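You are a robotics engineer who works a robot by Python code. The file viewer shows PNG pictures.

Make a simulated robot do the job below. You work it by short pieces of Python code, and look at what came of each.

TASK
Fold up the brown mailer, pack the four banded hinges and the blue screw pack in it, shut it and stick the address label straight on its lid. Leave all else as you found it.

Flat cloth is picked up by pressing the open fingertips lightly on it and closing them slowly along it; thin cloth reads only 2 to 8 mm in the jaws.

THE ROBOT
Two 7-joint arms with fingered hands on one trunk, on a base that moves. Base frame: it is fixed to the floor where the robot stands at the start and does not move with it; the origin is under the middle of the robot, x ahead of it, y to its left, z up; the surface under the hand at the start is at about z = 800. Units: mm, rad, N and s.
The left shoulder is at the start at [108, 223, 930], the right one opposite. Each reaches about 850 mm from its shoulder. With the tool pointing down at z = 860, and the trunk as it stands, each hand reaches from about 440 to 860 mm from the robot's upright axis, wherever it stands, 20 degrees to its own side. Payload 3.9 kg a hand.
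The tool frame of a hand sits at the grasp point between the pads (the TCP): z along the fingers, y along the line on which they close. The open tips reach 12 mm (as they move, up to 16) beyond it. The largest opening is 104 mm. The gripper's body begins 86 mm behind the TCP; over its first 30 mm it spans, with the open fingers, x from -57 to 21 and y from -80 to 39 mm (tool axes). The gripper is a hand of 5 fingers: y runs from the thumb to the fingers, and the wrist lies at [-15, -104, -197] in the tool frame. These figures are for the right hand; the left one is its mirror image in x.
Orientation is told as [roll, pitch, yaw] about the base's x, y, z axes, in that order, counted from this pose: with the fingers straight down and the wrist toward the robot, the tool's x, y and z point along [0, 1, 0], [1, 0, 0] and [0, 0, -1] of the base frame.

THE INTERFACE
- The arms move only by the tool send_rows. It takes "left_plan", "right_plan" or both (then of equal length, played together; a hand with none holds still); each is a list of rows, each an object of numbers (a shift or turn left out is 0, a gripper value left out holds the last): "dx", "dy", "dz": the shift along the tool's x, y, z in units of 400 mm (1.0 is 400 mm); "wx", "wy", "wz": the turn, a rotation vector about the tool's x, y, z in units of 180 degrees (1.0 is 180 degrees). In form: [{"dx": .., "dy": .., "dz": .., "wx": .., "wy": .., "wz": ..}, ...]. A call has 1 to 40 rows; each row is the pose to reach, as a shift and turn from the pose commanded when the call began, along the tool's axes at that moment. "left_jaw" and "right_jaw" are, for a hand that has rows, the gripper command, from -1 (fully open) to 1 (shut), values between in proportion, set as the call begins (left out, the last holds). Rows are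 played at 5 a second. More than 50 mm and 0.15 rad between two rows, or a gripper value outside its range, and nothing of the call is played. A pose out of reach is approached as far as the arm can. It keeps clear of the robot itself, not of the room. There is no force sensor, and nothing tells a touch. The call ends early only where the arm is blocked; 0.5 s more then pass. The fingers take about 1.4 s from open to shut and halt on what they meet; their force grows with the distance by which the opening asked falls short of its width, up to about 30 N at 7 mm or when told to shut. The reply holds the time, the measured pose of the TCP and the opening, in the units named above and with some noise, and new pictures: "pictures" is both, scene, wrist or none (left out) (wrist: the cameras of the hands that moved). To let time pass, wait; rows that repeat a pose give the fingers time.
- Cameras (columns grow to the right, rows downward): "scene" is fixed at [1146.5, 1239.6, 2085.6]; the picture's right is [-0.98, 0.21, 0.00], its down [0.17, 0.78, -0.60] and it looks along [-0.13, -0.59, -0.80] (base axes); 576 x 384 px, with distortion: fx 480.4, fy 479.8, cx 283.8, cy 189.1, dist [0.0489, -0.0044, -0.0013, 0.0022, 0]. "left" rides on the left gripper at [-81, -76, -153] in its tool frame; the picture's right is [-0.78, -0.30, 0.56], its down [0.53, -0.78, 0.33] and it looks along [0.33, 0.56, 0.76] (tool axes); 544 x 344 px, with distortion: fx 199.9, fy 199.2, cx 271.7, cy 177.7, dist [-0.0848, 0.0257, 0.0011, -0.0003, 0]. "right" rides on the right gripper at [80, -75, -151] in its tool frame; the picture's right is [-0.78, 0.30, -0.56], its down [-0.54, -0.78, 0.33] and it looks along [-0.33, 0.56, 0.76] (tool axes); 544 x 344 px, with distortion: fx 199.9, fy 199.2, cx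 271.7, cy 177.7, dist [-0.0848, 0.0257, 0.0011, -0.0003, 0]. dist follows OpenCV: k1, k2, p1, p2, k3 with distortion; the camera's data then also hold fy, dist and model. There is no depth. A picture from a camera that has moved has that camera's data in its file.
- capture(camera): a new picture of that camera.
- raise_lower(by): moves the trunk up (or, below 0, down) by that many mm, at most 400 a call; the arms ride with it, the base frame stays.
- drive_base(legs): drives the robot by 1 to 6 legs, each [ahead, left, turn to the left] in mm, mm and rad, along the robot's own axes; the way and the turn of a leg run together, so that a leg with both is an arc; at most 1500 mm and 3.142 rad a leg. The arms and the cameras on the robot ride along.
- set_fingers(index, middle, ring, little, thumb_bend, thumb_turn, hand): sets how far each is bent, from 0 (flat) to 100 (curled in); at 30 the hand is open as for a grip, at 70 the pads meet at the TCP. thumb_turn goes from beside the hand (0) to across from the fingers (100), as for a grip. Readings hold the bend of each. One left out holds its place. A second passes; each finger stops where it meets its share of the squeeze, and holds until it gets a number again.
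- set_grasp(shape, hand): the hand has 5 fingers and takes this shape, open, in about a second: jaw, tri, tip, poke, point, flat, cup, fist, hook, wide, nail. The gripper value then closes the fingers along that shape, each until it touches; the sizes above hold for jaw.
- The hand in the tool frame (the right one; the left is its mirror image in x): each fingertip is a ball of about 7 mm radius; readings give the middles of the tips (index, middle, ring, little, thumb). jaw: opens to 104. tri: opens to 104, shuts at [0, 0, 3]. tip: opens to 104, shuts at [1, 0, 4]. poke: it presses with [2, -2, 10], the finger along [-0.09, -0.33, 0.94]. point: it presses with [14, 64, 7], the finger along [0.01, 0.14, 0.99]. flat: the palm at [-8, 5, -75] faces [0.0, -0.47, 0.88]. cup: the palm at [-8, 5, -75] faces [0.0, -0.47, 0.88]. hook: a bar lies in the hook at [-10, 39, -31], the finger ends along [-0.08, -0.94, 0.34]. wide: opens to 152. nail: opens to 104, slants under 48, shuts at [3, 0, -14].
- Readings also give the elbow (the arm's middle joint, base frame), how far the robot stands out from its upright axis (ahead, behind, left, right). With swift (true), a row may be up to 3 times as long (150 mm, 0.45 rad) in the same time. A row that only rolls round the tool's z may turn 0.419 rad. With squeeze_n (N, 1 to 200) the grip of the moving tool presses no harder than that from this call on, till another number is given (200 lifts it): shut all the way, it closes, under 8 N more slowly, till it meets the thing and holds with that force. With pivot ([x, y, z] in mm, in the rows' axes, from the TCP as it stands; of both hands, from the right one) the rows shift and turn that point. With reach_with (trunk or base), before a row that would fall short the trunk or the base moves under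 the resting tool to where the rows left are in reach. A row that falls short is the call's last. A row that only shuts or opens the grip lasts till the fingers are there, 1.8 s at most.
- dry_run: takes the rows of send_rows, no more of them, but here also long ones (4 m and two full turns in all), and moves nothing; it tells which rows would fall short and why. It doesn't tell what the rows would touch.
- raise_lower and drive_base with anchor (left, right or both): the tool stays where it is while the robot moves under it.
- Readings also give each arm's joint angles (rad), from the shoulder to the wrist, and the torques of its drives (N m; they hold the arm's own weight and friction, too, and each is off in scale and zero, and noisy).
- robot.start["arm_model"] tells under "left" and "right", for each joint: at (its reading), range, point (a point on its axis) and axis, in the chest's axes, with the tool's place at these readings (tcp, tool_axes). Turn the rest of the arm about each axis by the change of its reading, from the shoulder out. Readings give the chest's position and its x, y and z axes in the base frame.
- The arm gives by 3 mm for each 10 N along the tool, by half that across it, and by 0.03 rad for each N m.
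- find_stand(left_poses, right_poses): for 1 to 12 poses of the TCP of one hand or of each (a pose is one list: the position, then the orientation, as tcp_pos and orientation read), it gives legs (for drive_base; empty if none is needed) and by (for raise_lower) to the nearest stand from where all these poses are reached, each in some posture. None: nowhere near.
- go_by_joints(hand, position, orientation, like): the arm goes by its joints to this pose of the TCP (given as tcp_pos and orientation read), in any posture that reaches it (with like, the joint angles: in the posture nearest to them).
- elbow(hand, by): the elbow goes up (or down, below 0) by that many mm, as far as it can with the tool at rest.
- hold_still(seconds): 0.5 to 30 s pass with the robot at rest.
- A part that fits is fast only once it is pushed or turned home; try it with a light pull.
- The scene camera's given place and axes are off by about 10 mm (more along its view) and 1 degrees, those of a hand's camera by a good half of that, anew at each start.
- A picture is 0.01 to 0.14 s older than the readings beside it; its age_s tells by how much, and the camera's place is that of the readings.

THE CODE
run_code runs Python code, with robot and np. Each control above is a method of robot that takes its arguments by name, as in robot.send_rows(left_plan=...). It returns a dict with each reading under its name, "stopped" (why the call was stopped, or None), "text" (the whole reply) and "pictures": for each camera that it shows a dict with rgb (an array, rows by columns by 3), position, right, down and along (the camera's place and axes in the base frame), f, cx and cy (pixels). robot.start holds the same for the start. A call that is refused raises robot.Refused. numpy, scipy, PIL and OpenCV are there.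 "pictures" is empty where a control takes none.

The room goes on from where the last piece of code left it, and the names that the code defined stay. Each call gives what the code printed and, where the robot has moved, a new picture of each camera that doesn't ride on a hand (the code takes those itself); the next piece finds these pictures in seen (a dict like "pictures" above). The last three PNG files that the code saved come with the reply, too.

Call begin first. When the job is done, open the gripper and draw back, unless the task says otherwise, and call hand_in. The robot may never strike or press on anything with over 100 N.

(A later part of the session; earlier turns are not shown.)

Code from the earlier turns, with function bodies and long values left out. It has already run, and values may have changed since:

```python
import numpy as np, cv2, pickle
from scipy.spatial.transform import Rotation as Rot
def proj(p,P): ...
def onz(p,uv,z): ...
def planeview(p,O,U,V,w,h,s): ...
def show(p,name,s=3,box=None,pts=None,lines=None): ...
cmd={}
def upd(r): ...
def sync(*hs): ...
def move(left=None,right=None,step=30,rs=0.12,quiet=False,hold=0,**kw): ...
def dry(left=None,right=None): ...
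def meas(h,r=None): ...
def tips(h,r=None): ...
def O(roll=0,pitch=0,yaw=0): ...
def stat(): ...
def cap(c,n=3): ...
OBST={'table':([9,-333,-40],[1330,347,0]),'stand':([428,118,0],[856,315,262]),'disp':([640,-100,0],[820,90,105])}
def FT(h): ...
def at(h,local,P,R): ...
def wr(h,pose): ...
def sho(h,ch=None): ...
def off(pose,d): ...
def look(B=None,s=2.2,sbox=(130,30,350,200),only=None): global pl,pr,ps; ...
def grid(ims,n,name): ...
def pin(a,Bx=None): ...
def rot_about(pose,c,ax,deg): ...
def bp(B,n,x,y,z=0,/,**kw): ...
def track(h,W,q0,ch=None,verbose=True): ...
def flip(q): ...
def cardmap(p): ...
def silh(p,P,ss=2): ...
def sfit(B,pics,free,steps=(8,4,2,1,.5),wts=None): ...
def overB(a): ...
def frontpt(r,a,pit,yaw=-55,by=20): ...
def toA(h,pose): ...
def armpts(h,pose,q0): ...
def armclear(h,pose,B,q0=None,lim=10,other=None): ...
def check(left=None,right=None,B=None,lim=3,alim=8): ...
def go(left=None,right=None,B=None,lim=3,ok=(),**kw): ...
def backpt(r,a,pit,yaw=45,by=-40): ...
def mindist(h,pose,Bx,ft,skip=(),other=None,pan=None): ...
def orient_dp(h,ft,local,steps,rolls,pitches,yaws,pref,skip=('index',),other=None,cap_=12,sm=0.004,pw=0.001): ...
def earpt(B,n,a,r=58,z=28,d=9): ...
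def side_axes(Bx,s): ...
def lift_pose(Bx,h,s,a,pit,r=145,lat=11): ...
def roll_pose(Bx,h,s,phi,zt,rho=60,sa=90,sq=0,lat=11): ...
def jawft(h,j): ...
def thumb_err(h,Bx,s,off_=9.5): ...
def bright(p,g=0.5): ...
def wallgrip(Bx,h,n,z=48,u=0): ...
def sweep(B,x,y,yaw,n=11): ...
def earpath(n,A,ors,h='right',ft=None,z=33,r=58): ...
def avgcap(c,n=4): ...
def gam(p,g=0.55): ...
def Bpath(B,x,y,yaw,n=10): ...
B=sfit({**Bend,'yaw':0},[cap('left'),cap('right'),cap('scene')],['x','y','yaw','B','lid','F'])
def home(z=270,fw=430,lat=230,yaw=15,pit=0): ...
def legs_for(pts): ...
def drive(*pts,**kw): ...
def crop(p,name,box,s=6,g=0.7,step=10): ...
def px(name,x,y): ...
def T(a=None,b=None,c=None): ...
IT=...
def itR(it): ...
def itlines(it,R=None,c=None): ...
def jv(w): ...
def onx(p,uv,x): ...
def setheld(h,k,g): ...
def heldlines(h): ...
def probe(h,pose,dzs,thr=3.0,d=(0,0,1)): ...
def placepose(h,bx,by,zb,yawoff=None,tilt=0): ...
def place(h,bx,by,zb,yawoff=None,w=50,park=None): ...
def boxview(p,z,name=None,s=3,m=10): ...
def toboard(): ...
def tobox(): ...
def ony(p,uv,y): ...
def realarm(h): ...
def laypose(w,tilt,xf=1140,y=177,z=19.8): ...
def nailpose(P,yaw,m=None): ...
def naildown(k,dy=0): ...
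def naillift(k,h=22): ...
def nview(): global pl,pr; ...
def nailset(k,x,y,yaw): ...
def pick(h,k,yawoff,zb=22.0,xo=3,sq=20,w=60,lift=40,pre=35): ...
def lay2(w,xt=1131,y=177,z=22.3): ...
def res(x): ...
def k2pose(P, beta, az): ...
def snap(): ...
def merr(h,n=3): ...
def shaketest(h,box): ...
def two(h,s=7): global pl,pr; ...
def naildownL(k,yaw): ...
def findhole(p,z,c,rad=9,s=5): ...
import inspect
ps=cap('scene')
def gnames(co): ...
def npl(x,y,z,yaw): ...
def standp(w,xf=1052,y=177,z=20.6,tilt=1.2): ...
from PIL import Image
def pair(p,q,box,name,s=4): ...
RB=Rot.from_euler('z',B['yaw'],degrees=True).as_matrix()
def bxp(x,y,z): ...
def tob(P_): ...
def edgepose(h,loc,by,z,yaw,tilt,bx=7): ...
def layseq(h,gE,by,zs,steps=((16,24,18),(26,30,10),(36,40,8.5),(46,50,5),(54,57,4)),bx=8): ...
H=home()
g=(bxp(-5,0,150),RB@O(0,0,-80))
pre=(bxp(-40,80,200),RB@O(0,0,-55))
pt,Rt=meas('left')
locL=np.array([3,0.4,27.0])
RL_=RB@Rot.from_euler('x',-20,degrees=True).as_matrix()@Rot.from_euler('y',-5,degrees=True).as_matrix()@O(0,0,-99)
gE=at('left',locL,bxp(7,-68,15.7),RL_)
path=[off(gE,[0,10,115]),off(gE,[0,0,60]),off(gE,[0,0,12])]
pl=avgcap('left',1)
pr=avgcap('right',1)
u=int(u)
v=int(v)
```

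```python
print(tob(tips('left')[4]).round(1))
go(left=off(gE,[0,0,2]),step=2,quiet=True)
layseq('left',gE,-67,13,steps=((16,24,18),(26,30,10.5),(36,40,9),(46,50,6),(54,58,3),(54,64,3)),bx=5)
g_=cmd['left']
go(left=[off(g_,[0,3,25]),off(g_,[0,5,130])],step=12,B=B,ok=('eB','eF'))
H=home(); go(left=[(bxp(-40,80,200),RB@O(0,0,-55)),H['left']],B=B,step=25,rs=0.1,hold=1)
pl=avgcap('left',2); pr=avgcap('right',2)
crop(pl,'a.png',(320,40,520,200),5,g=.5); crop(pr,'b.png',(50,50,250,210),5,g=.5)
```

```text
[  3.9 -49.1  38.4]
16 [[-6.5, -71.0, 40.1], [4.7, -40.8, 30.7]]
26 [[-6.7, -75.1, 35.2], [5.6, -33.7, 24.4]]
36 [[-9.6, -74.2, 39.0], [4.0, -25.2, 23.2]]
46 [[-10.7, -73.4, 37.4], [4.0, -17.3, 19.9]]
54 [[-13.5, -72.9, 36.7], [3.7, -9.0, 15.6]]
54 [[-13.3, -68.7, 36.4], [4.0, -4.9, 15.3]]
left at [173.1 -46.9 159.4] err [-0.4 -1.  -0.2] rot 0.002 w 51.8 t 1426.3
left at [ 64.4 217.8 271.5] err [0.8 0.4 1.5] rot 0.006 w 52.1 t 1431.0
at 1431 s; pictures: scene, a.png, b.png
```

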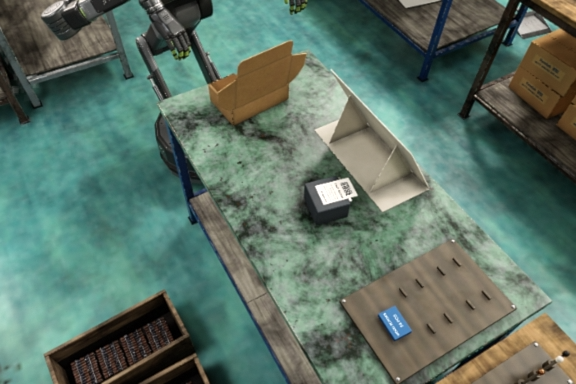

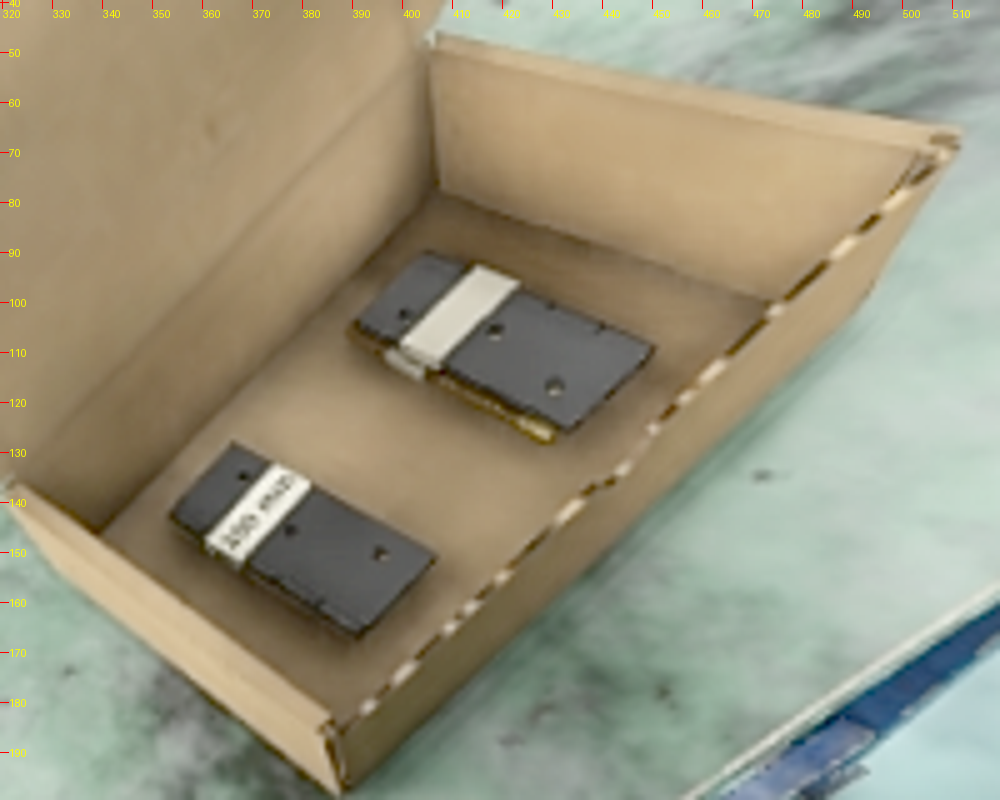

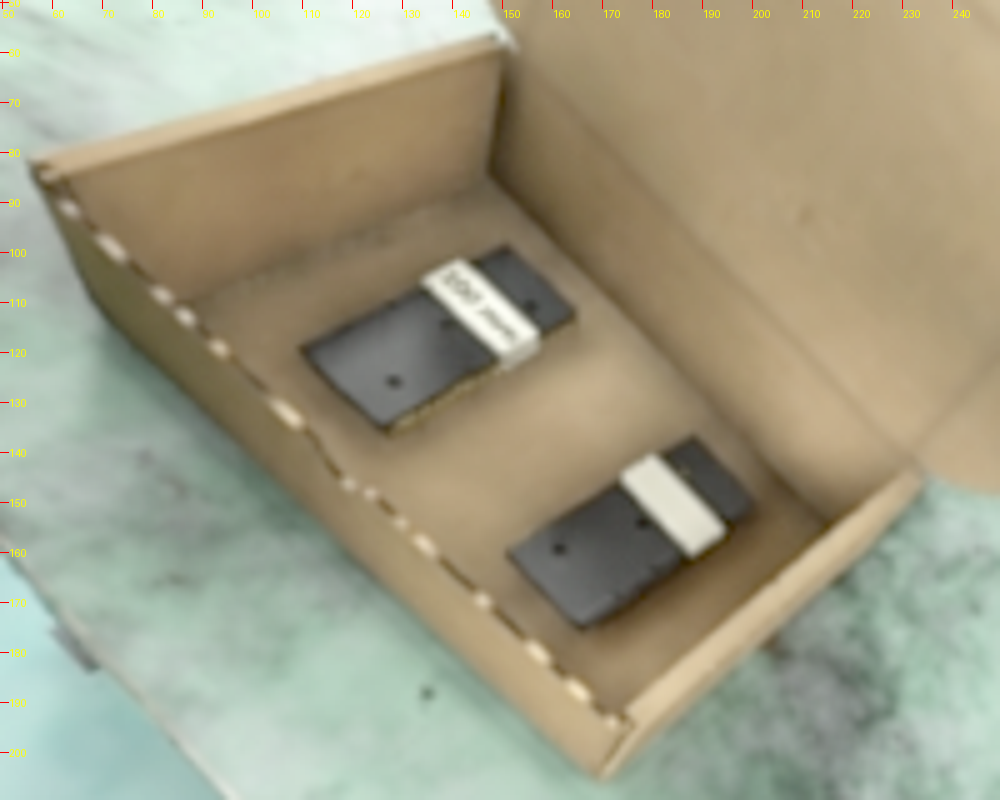

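```python
for a_,b_ in (((233,441),(577,316)),((437,559),(385,428)),((170,513),(508,246)),((360,634),(301,348)),((353,325),(693,436)),((570,430),(508,552)),((430,251),(755,510)),((656,349),(582,628))):
    X_,s_=T(a_,b_); print(s_, tob(X_).round(1))
drive((-440,-20),(0,),(-440,470),(-90,),(-440,810),(610,810))
pl=avgcap('left',3); pr=avgcap('right',3)
show(gam(pl,.9),'a.png',2); show(gam(pr,.9),'b.png',2)
```

```text
[222.9  24.2  13.2] [1.5 1.5] [56.4 35.2 13.2]
[124.4  11.   10.5] [0.4 0.4] [-42.9  32.4  10.5]
[217.   66.1  13.3] [0.5 0.5] [54.9 77.5 13.3]
[118.9  52.6  13.3] [0.1 0.1] [-44.   74.3  13.3]
[230.4 -48.7  10.5] [0.6 0.6] [ 56.2 -38.   10.5]
[129.9 -56.9  12.6] [0.1 0.1] [-44.6 -35.7  12.6]
[231.5 -92.9  11.3] [1.7 1.7] [ 52.7 -82.1  11.3]
[132.9 -98.7  13.3] [0.1 0.1] [-45.9 -77.5  13.3]
drive None [605.408 803.825  -1.58 ] t 1446.5 []
at 1447 s; pictures: scene, a.png, b.png
```

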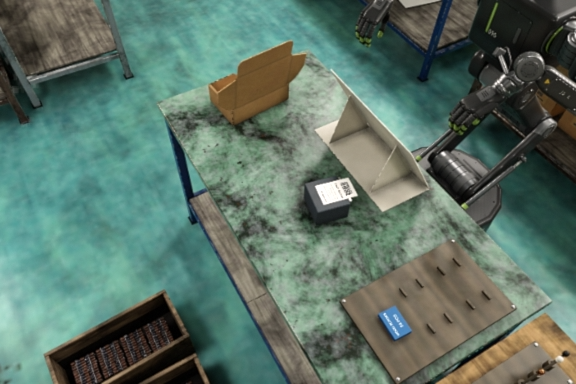

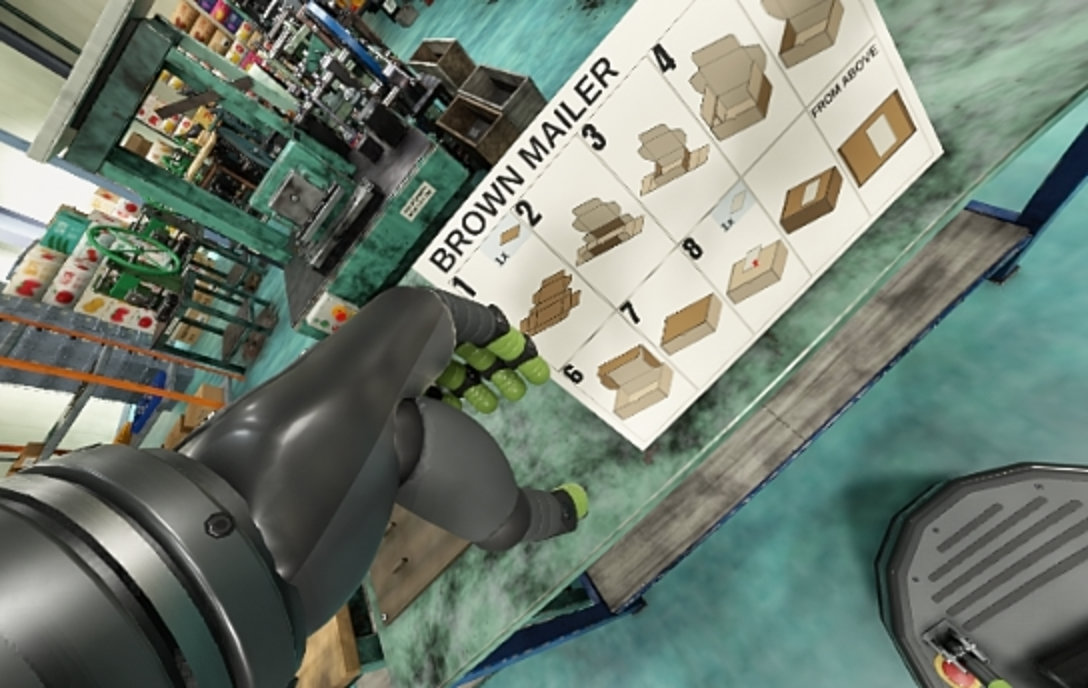

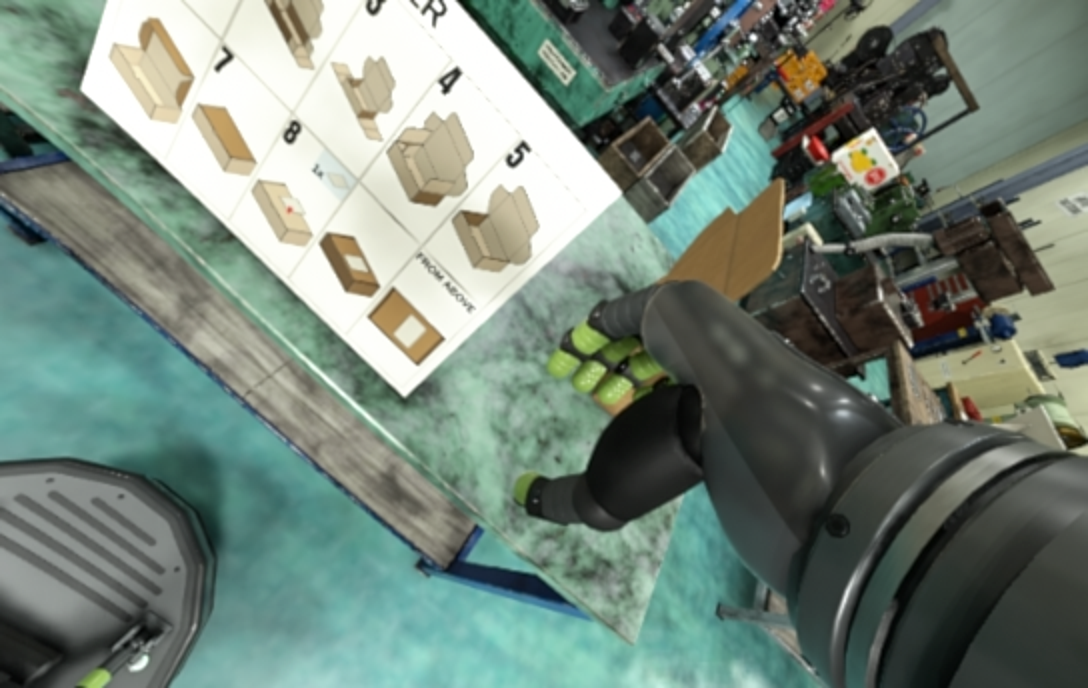

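```python
move(left=(None,None),left_jaw=jv(10),hold=3,quiet=True)
g=(np.array([660,372,85.]),O(0,0,-95))
path=[(np.array([760,400,200.]),O(0,0,-100)),g]
print(dry(left=path)); print(check(left=path,B=B))
go(left=path,B=B,step=20,hold=2)
pS1=avgcap('left',4); show(gam(pS1,1.0),'a.png',2); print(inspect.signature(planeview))
```

```text
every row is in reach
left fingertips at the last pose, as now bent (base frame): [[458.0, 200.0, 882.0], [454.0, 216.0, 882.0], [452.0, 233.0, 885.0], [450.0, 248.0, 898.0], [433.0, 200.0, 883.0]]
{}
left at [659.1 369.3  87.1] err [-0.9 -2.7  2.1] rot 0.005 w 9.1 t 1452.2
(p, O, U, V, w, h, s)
at 1452 s; pictures: scene, a.png
```

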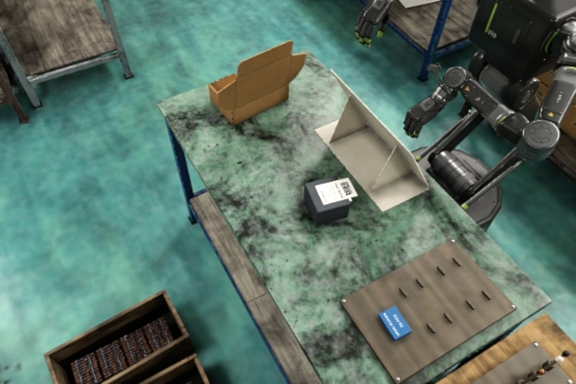

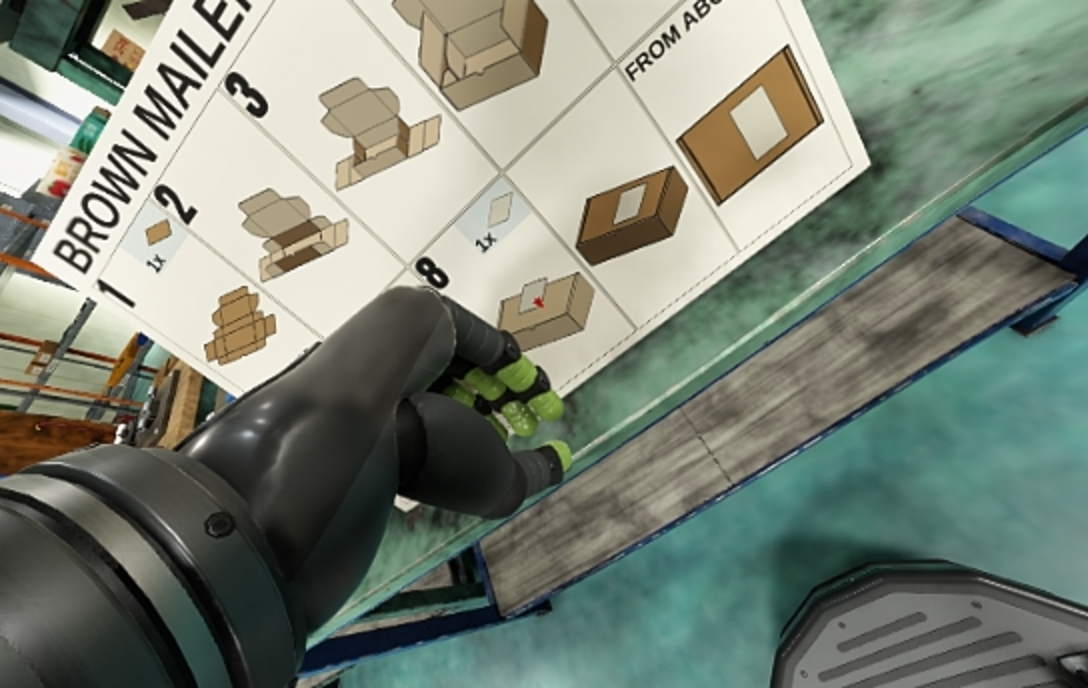

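```python
go(left=[(np.array([890,372,85.]),O(0,0,-95))],B=B,step=25,hold=2)
pS2=avgcap('left',4)
H=home(); go(left=[H['left']],B=B,step=25)
V_=np.array([0,155,-260.]);V_/=np.linalg.norm(V_)
def pv(p,x0,w_,name,s=4,v0=140,h_=165):
    I=planeview(p,np.array([x0,165,260.])+V_*v0,np.array([-1,0,0.]),V_,w_,h_,s)
    I=I if isinstance(I,Image.Image) else Image.fromarray(I)
    I.save(name); return I
pv(pS1,690,280,'a.png');pv(pS2,870,280,'b.png'); pv(pS1,530,110,'c.png',s=9,v0=185,h_=100)
```

```text
left at [890.2 369.8  83.9] err [ 0.2 -2.2 -1.1] rot 0.005 w 9.1 t 1455.5
left at [832.4 370.3 271.6] err [ 0.9 -1.4  1.6] rot 0.004 w 9.1 t 1457.6
at 1458 s; pictures: scene, a.png, b.png, c.png
```

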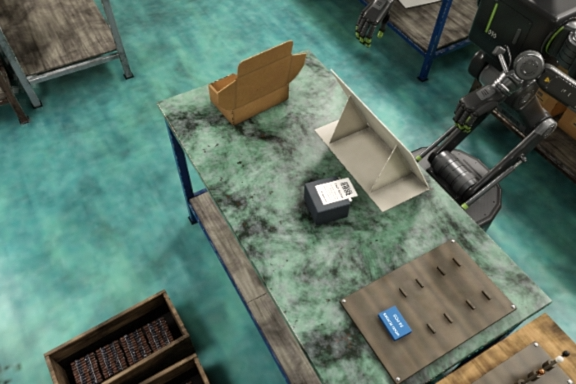

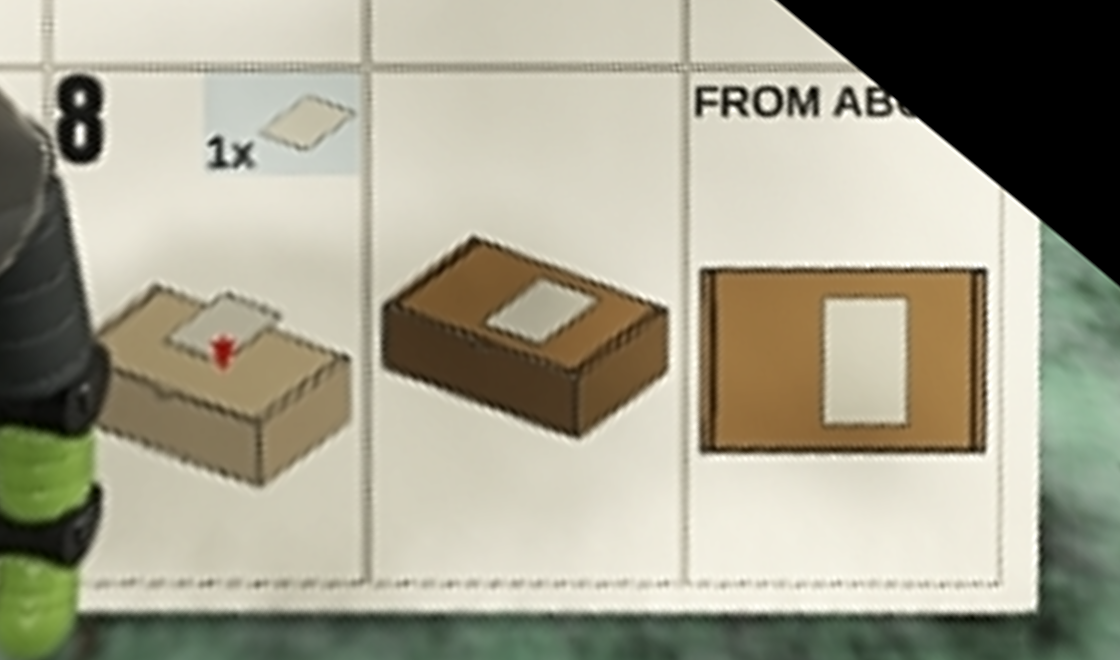

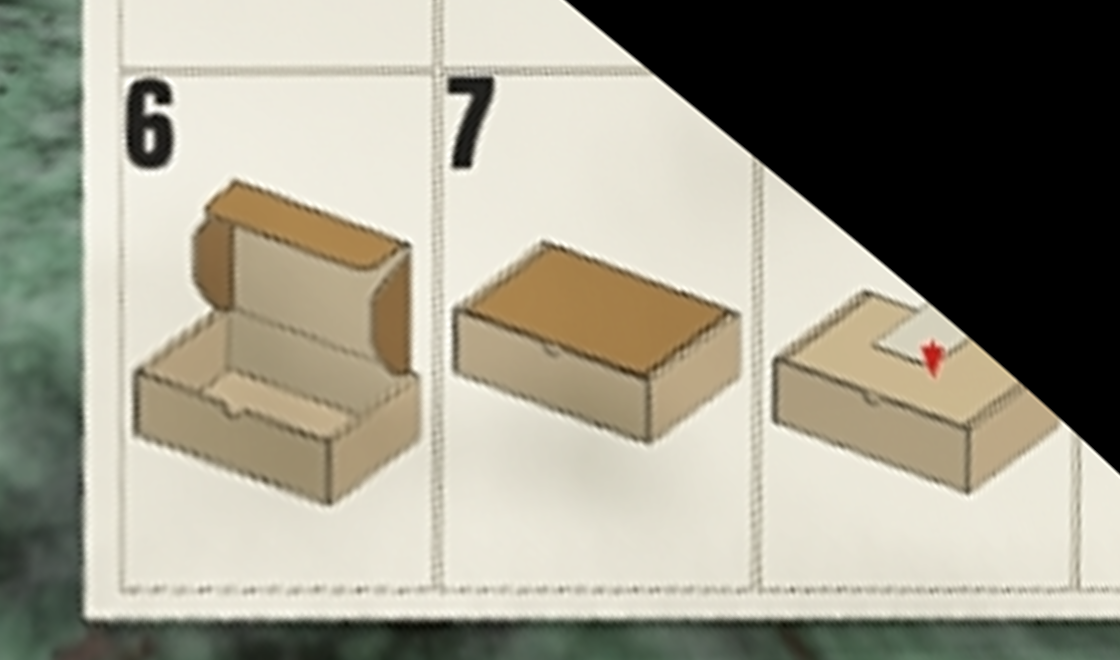

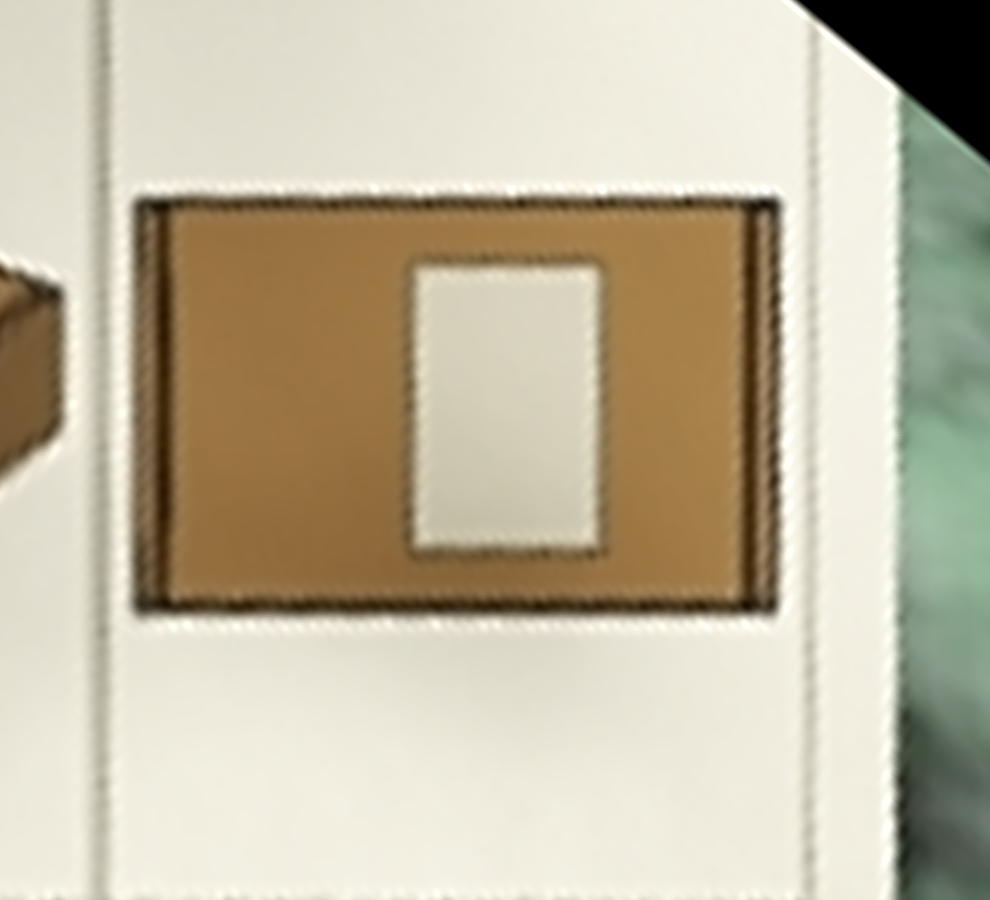

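```python
drive((1120,810),(-90,),(1120,660))
g=(np.array([930,60,200.]),O(0,-20,-130))
path=[(np.array([930,150,280.]),O(0,-10,-100)),g]
print(dry(right=path)); print(check(right=path,B=B))
g=(np.array([960,20,190.]),O(0,-25,-150))
path=[(np.array([1200,150,280.]),O(0,-10,-120)),g]
print(dry(left=path)); print(check(left=path,B=B)); stat()
pr=avgcap('right',2); show(gam(pr,.8),'b.png',2); pl=avgcap('left',2); show(gam(pl,.8),'a.png',2)
```

```text
drive None [1134.727  657.568   -1.564] t 1462.6 []
every row is in reach
right fingertips at the last pose, as now bent (base frame): [[693.0, 545.0, 1008.0], [687.0, 529.0, 1008.0], [680.0, 515.0, 1012.0], [671.0, 502.0, 1024.0], [631.0, 565.0, 985.0]]
{}
every row is in reach
left fingertips at the last pose, as now bent (base frame): [[695.0, 580.0, 993.0], [706.0, 592.0, 994.0], [718.0, 605.0, 997.0], [725.0, 618.0, 1009.0], [682.0, 600.0, 984.0]]
{}
left [1359.8  231.4  270.2] [  -0.1    0.1 -104.5] jaw 9.1 [66.0, 66.0, 66.0, 66.0, 66.0, 100.0] q [1.592, 1.133, -1.197, 2.182, 1.314, -1.405, 0.787] elbow [1645.  485.  377.]
right [903.3 225.6 270.6] [  0.1  -0.1 -74.6] jaw 52.8 [49.0, 49.0, 49.0, 50.0, 51.0, 100.0] q [1.36, 1.093, -0.918, 2.173, 1.267, -1.515, 0.73] elbow [630. 473. 342.]
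robot [1134.727  657.568   -1.564] chest [1131.  676.  374.] tilt 0.0 [-289.0, 103.0] t 1462.6
at 1463 s; pictures: scene, b.png, a.png
```

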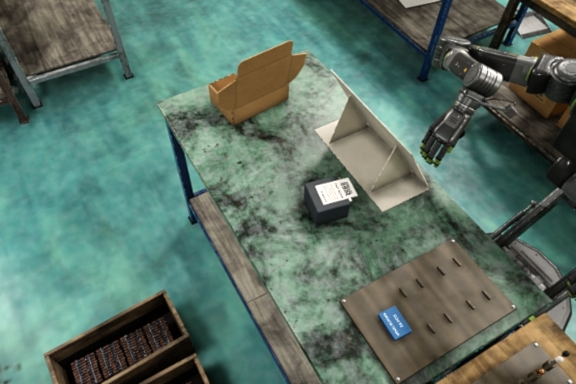

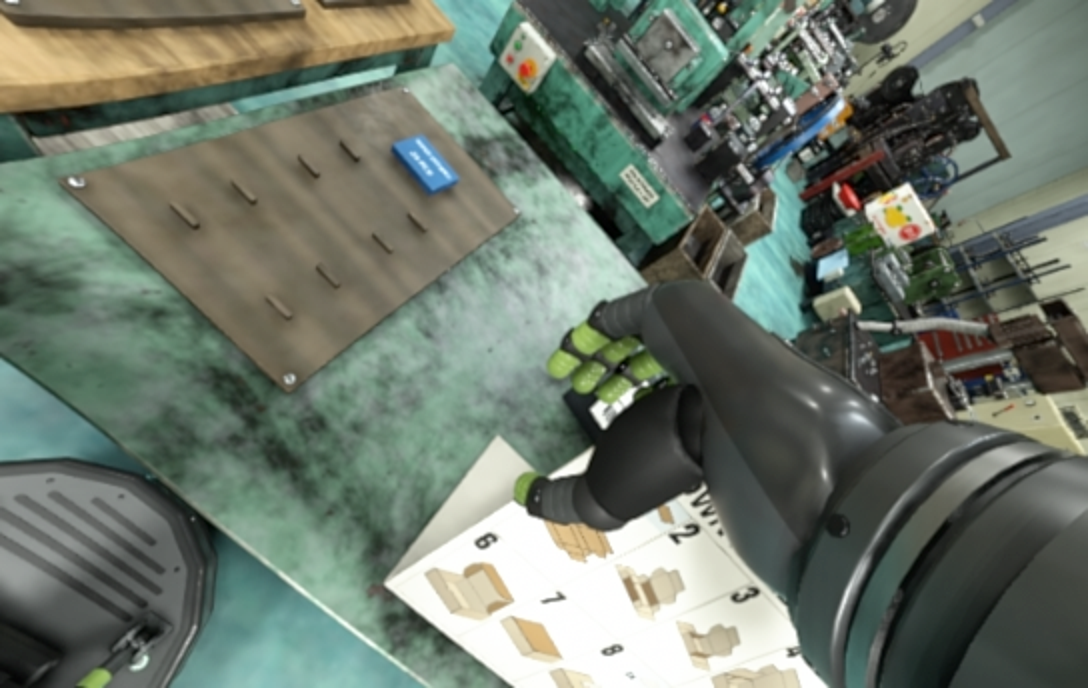

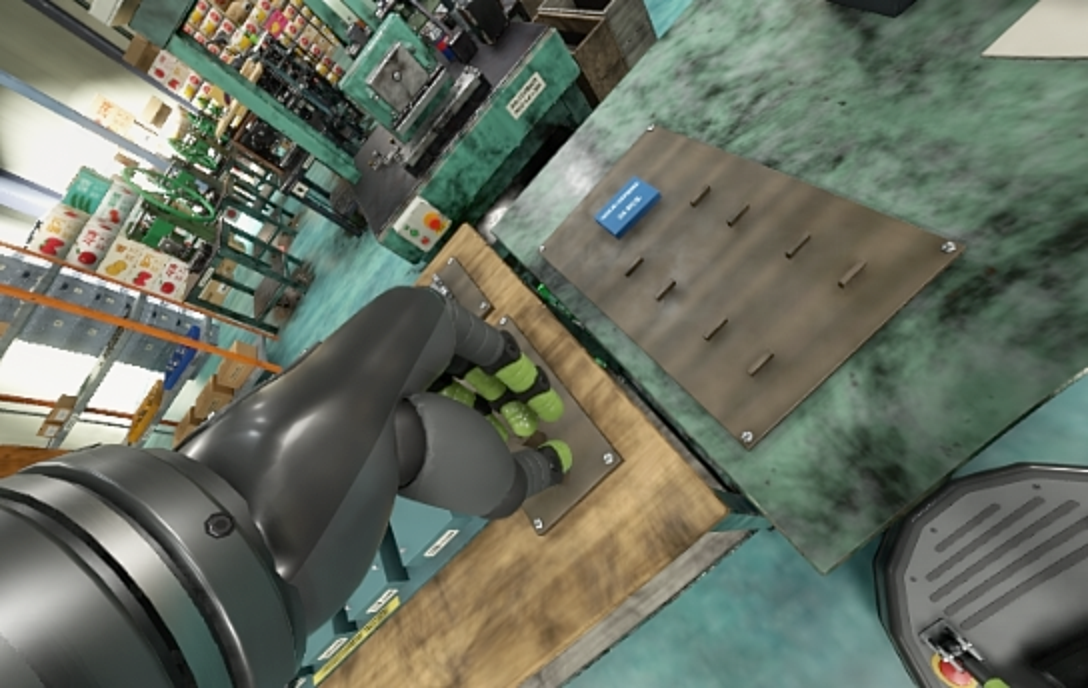

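```python
g1=(np.array([930,10,130.]),O(0,-30,-150)); g2=(np.array([880,-50,190.]),O(0,-10,-150))
path=[(np.array([1200,150,260.]),O(0,-10,-120)),g1]
print(dry(left=path+[g2])); print(check(left=path+[g2],B=B))
go(left=path,B=B,hold=2); pD1=avgcap('left',3); show(gam(pD1,.8),'a.png',2); realarm('left')
```

```text
left hand would fall short: row 3 (row 3: joint 2 at its end (1 is at the shoulder); short by 80.0 mm and 0.297 rad; no clear posture reaches the last pose from here; it does with the base 200.0 mm ahead and 0.0 to the left; with reach_with the robot looks for a place from which the rows are in reach)
left fingertips at the last pose, as now bent (base frame): [[785.0, 524.0, 991.0], [797.0, 536.0, 991.0], [809.0, 548.0, 994.0], [819.0, 559.0, 1007.0], [771.0, 545.0, 987.0]]
{}
left at [931.4  11.6 132.4] err [1.4 1.6 2.4] rot 0.004 w 9.1 t 1467.7
left elbow [1290.  333.  279.] nearest bench 189
at 1468 s; pictures: scene, a.png
```

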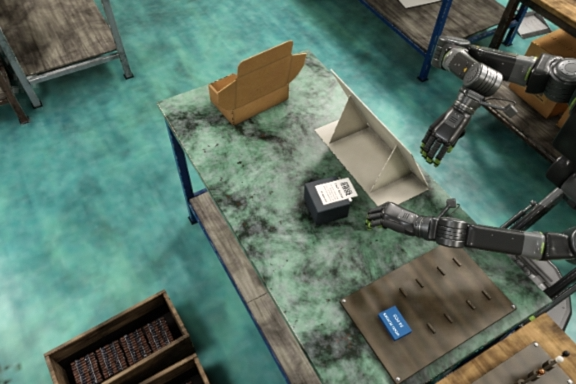

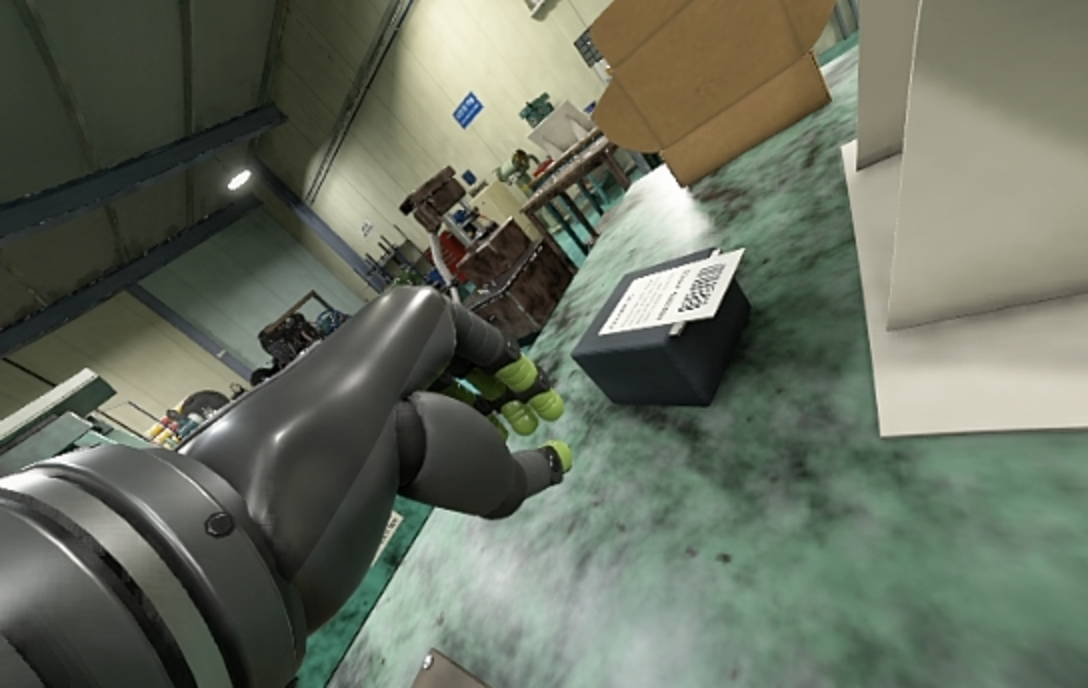

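```python
g2=(np.array([870,10,190.]),O(0,-12,-150))
print(dry(left=[g2])); print(check(left=[g2],B=B))
go(left=[g2],B=B,hold=2); pD2=avgcap('left',3); ps=avgcap('scene',2)
def cbox(p,P_,r=50):
    u,v=proj(p,np.array(P_,float)); u=int(u);v=int(v); return (u-r,v-r,u+r,v+r)
crop(pD1,'a.png',cbox(pD1,(730,10,90),55),8,g=.7); crop(pD2,'b.png',cbox(pD2,(730,10,90),55),8,g=.7); crop(ps,'c.png',cbox(ps,(730,10,90),35),12,g=.8)
```

```text
left hand would fall short: row 1 (row 1: joint 2 at its end (1 is at the shoulder); short by 46.0 mm and 0.175 rad; no clear posture reaches the last pose from here; it does with the base 100.0 mm ahead and 0.0 to the left; with reach_with the robot looks for a place from which the rows are in reach)
left fingertips at the last pose, as now bent (base frame): [[731.0, 496.0, 991.0], [742.0, 509.0, 991.0], [754.0, 521.0, 994.0], [764.0, 533.0, 1007.0], [717.0, 518.0, 987.0]]
{}
left [671] [1.292, -0.141, -1.262, 0.634, 1.796, -0.456, -0.768]
Traceback (most recent call last):
  File "code223", line 3, in <module>
    go(left=[g2],B=B,hold=2); pD2=avgcap('left',3); ps=avgcap('scene',2)
    ~~^^^^^^^^^^^^^^^^^^^^^^
RuntimeError: ['left hand would fall short: row 1 (row 1: joint 2 at its end (1 is at the shoulder); short by 46.0 mm and 0.175 rad; no clear posture reaches the last pose from here; it does with the base 100.0 mm ahead and 0.0 to the left; with reach_with the robot looks for a place from which the rows are in reach)']
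at 1468 s; pictures: scene
```

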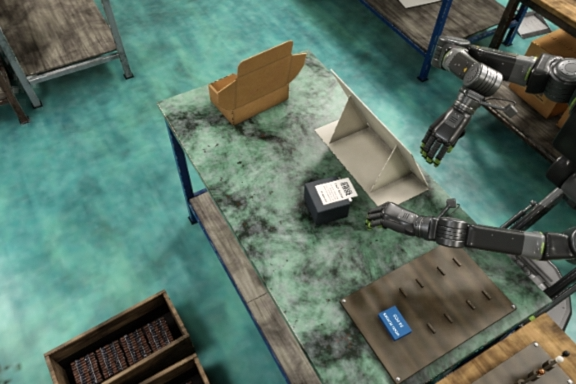

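```python
ps=avgcap('scene',3)
def cbox(p,P_,r=50):
    u,v=proj(p,np.array(P_,float)); u=int(u);v=int(v); return (u-r,v-r,u+r,v+r)
crop(pD1,'a.png',cbox(pD1,(730,10,70),55),9,g=.6); crop(ps,'c.png',cbox(ps,(730,10,70),35),14,g=.7)
```

```text
at 1468 s; pictures: a.png, c.png
```

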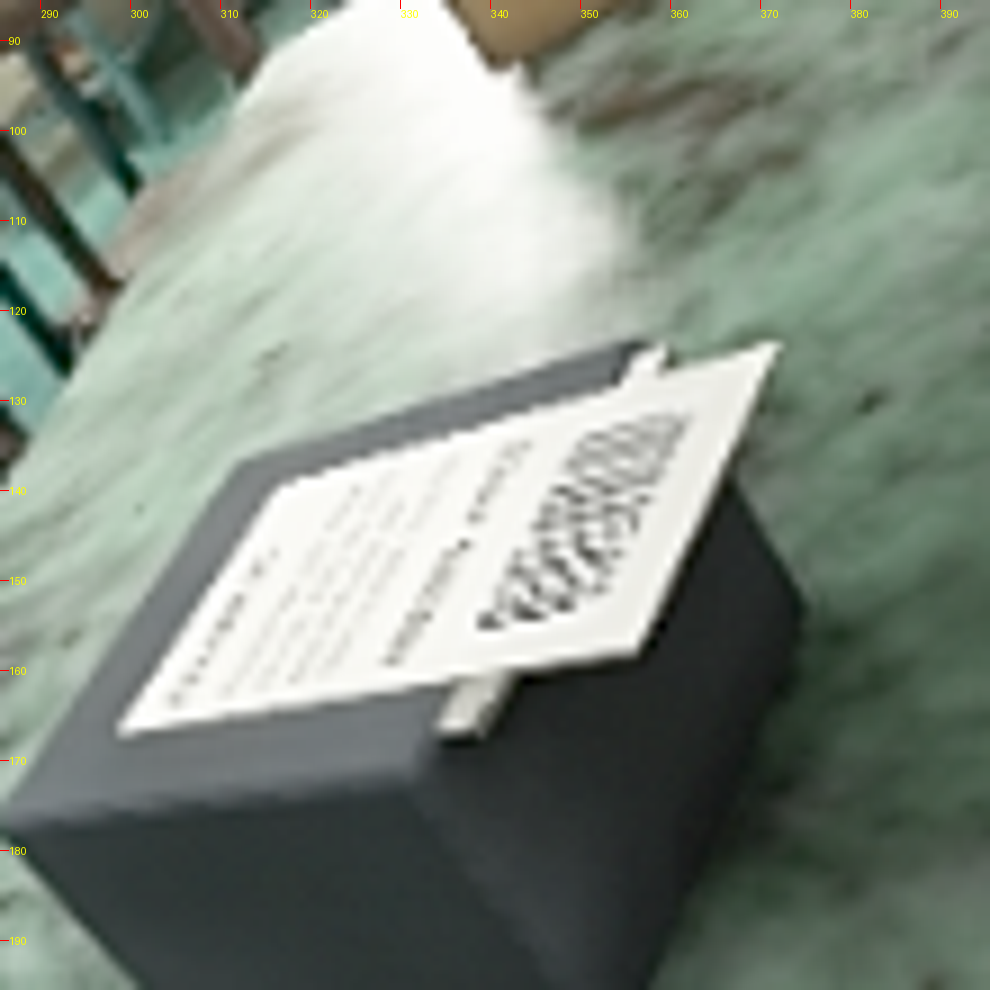

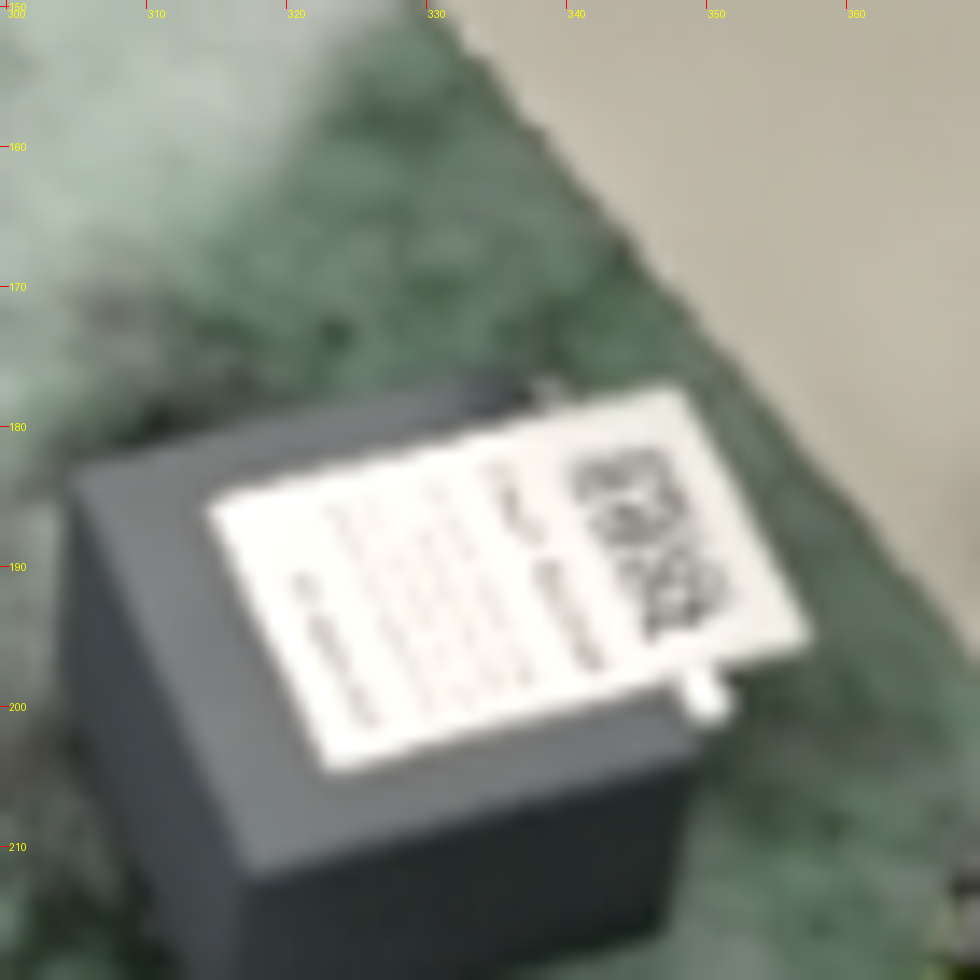

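```python
pl=pD1; LC=[]
for a_,c_ in (((117,738),(328,775)),((280,487),(205,503)),((783,342),(678,385)),((638,654),(818,642)),((438,732),(700,727)),((478,737),(733,715)),((238,462),(68,468)),((412,770),(697,748))):
    X_,s_=T(a_,None,c_); LC.append(X_); print(s_)
LC=np.array(LC); print(np.linalg.norm(LC[1]-LC[0]),np.linalg.norm(LC[2]-LC[1]),np.linalg.norm(LC[3]-LC[2]),np.linalg.norm(LC[0]-LC[3]))
```

```text
[774.5 -65.2  73.3] [1.9 1.9]
[698.  -49.7  74.2] [1.3 1.3]
[721.8  63.9  74.5] [1.4 1.4]
[798.1  49.5  74.6] [1.3 1.3]
[802.5  14.9  72.7] [2.5 2.5]
[804.2  22.6  72.2] [1.3 1.3]
[673.4 -71.1  72.6] [1.2 1.2]
[807.3  10.9  71.5] [1.5 1.5]
78.00078596591625 116.00800048470208 77.6813350244601 117.10483427495267
at 1468 s; pictures: none, as the robot has not moved
```

```python
OBST['disp']=([668,-102,0],[812,66,76])
go(left=[(np.array([1200,200,260.]),O(0,-10,-120)),(np.array([1290,300,290.]),O(0,0,-110))],right=[(np.array([950,230,280.]),O(0,0,-85)),(np.array([960,200,260.]),O(0,0,-90))],B=B)
drive((1280,640))
upd(robot.raise_lower(by=-110,anchor='both')); sync(); stat()
g=at('right',[-3,0,3.7],[1171,-83,20],O(0,0,-94)); print(np.linalg.norm(wr('right',g)-sho('right')))
print(dry(right=[off(g,[0,0,60]),g]))
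```

```text
left at [1290.3  299.3  290.7] err [ 0.3 -0.7  0.7] rot 0.009 w 9.1 t 1472.2
right at [960.1 201.4 260.6] err [0.1 1.4 0.6] rot 0.006 w 52.8 t 1472.2
drive None [1273.637  642.023   -1.564] t 1474.2 []
left [1434.1  283.4  291.9] [  -0.1   -0.1 -109.9] jaw 9.1 [66.0, 66.0, 66.0, 66.0, 66.0, 100.0] q [2.267, 0.956, -1.211, 2.227, 1.773, -1.627, 1.004] elbow [1755.  417.  365.]
right [1105.7  185.2  260.6] [  0.1  -0.1 -89.9] jaw 52.8 [49.0, 49.0, 49.0, 50.0, 51.0, 100.0] q [1.775, 0.728, -0.871, 2.063, 1.278, -1.998, 1.117] elbow [847. 328. 281.]
robot [1273.542  642.053   -1.564] chest [1275.  624.  261.] tilt 0.001 [-179.0, 212.0] t 1476.6
576.8431979827513
every row is in reach
right fingertips at the last pose, as now bent (base frame): [[759.0, 841.0, 819.0], [763.0, 825.0, 819.0], [768.0, 809.0, 823.0], [772.0, 795.0, 835.0], [693.0, 820.0, 820.0]]
at 1477 s; pictures: scene
```

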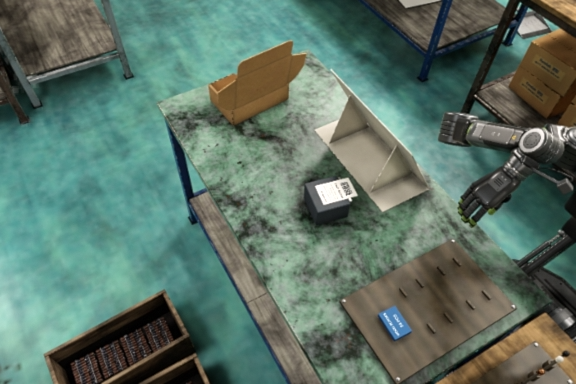

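```python
go(right=[(np.array([1140,90,170.]),O(0,0,-92))],right_jaw=jv(80),B=B); realarm('right')
go(right=[off(g,[0,10,60])],left=[(np.array([1330,190,170.]),O(0,-15,-115))],B=B,hold=2); realarm('right'); realarm('left')
pl=avgcap('left',2); pr=avgcap('right',2); ps=cap('scene')
crop(pl,'a.png',cbox(pl,(1171,-83,20),35),12,g=.6); crop(pr,'b.png',cbox(pr,(1171,-83,20),60),7,g=.6)
```

```text
right at [1140.2   87.9  169.4] err [ 0.2 -2.1 -0.6] rot 0.007 w 80.0 t 1478.1
right elbow [868. 314. 267.] nearest stand2 47
left at [1329.8  189.7  172.1] err [-0.2 -0.3  2.1] rot 0.003 w 9.1 t 1480.2
right at [1174.6  -73.9   84.2] err [ 0.7 -0.7  0.5] rot 0.007 w 80.1 t 1480.2
right elbow [976. 266. 235.] nearest stand2 74
left elbow [1709.  340.  305.] nearest pin0 169
at 1480 s; pictures: scene, a.png, b.png
```

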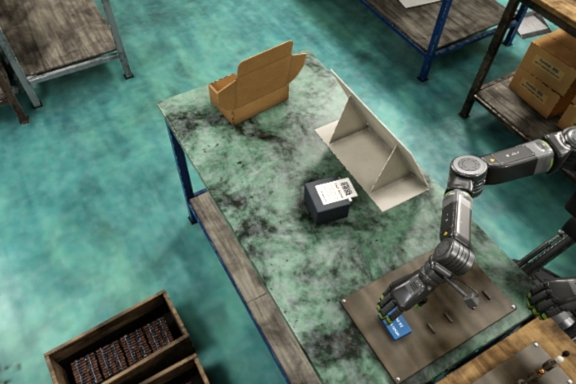

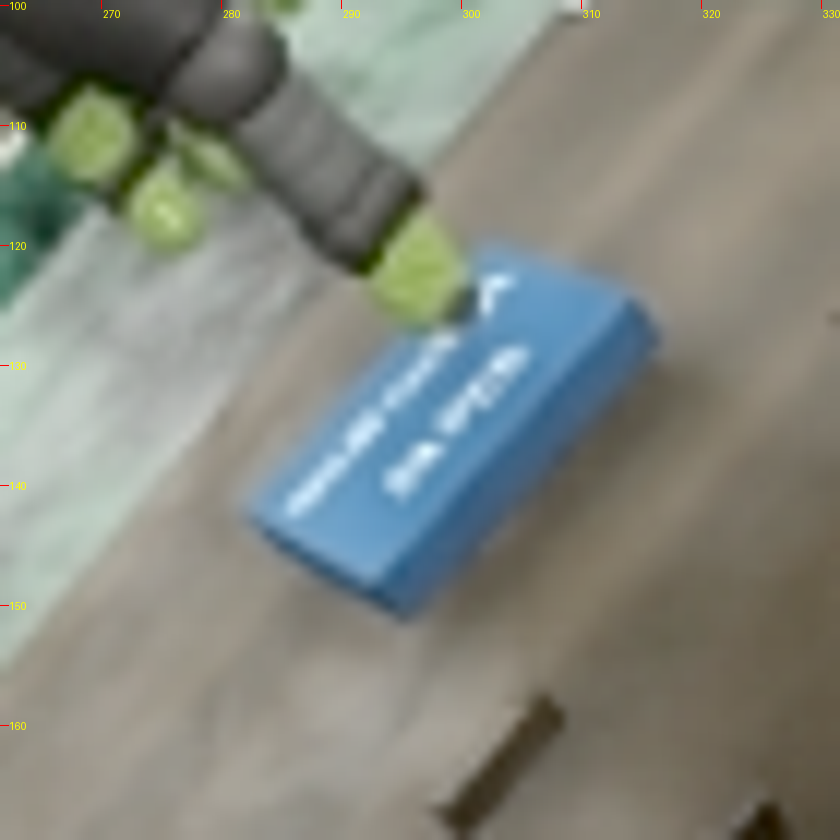

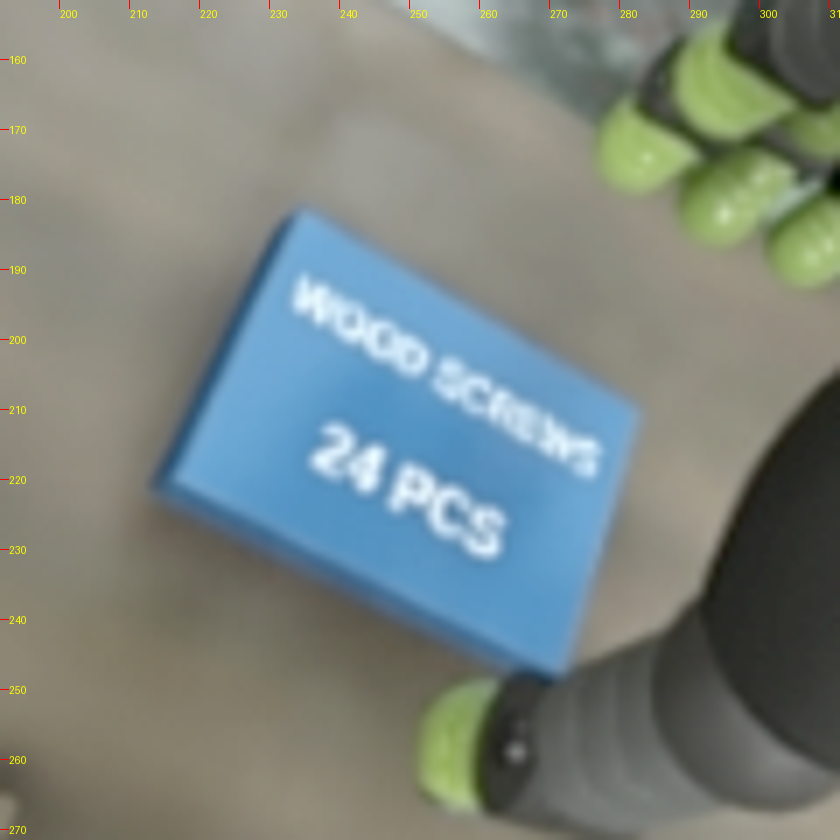

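```python
PC=[]
for a_,b_ in (((245,508),(300,203)),((372,585),(172,479)),((632,290),(565,675)),((487,238),(643,410)),((405,622),(148,488))):
    X_,s_=T(a_,b_); PC.append(X_); print(s_)
PC=np.array(PC); print(PC[:4].mean(0),[np.linalg.norm(PC[i]-PC[(i+1)%4]).round(1) for i in range(4)], np.degrees(np.arctan2(*(PC[0]+PC[1]-PC[2]-PC[3])[[1,0]])))
```

```text
[1208.3 -108.4   25.8] [2.1 2.1]
[1211.3  -53.4   25.9] [1.5 1.5]
[1132.   -49.5   26.2] [1.2 1.2]
[1127.8 -104.8   25.1] [1.4 1.4]
[1211.3  -54.    13.2] [1.5 1.5]
[1169.82468303  -79.02449366   25.75651117] [np.float64(55.1), np.float64(79.4), np.float64(55.4), np.float64(80.6)] -2.6731352477610026
at 1480 s; pictures: none, as the robot has not moved
```

```python
IT['P']={'c':[1170,-80.5,18.6],'yaw':-2.8,'pit':0,'sz':(80,55,14)}
go(left=[(np.array([1420,260,270.]),O(0,-10,-110))],B=B)
pick('right','P',-90,zb=20.8,xo=4,sq=15,w=76,lift=35)
pl=avgcap('left',1); pr=avgcap('right',1); crop(pr,'b.png',(190,120,360,290),5,g=.6)
gS=at('right',[-4,0,3.7],[1170,108,21],O(0,0,-6))
path=[at('right',[-4,0,3.7],[1170,20,56],O(0,0,-50)),off(gS,[0,0,35])]
print(dry(right=path+[gS])); print(check(right=path+[gS],B=B))
```

```text
left at [1422.5  259.8  271.8] err [ 2.5 -0.2  1.8] rot 0.004 w 9.1 t 1481.8
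right at [1172.8  -83.    25.9] err [-1.2 -2.4 -0.6] rot 0.004 w 76.0 t 1484.0
right at [1172.6  -81.1   26.1] err [-1.5 -1.7  0.5] rot 0.006 w 76.0 t 1485.5
open [[1176.5, -126.3, 21.4], [1159.4, -125.7, 21.5], [1143.5, -125.6, 26.6], [1126.9, -125.8, 40.3], [1175.0, -36.0, 23.3]]
right at [1172.9  -81.1   26.1] err [-1.1 -1.7  0.5] rot 0.005 w 0.2 t 1489.2
[[1177.3, -85.4, 22.9], [1162.2, -81.4, 23.2], [1145.9, -83.8, 26.1], [1131.0, -85.5, 38.0], [1172.1, -77.9, 24.0]]
BAD GRIP
every row is in reach
right fingertips at the last pose, as now bent (base frame): [[536.0, 769.0, 820.0], [553.0, 770.0, 821.0], [568.0, 776.0, 824.0], [582.0, 780.0, 836.0], [544.0, 764.0, 822.0]]
{}
at 1489 s; pictures: scene, b.png
```

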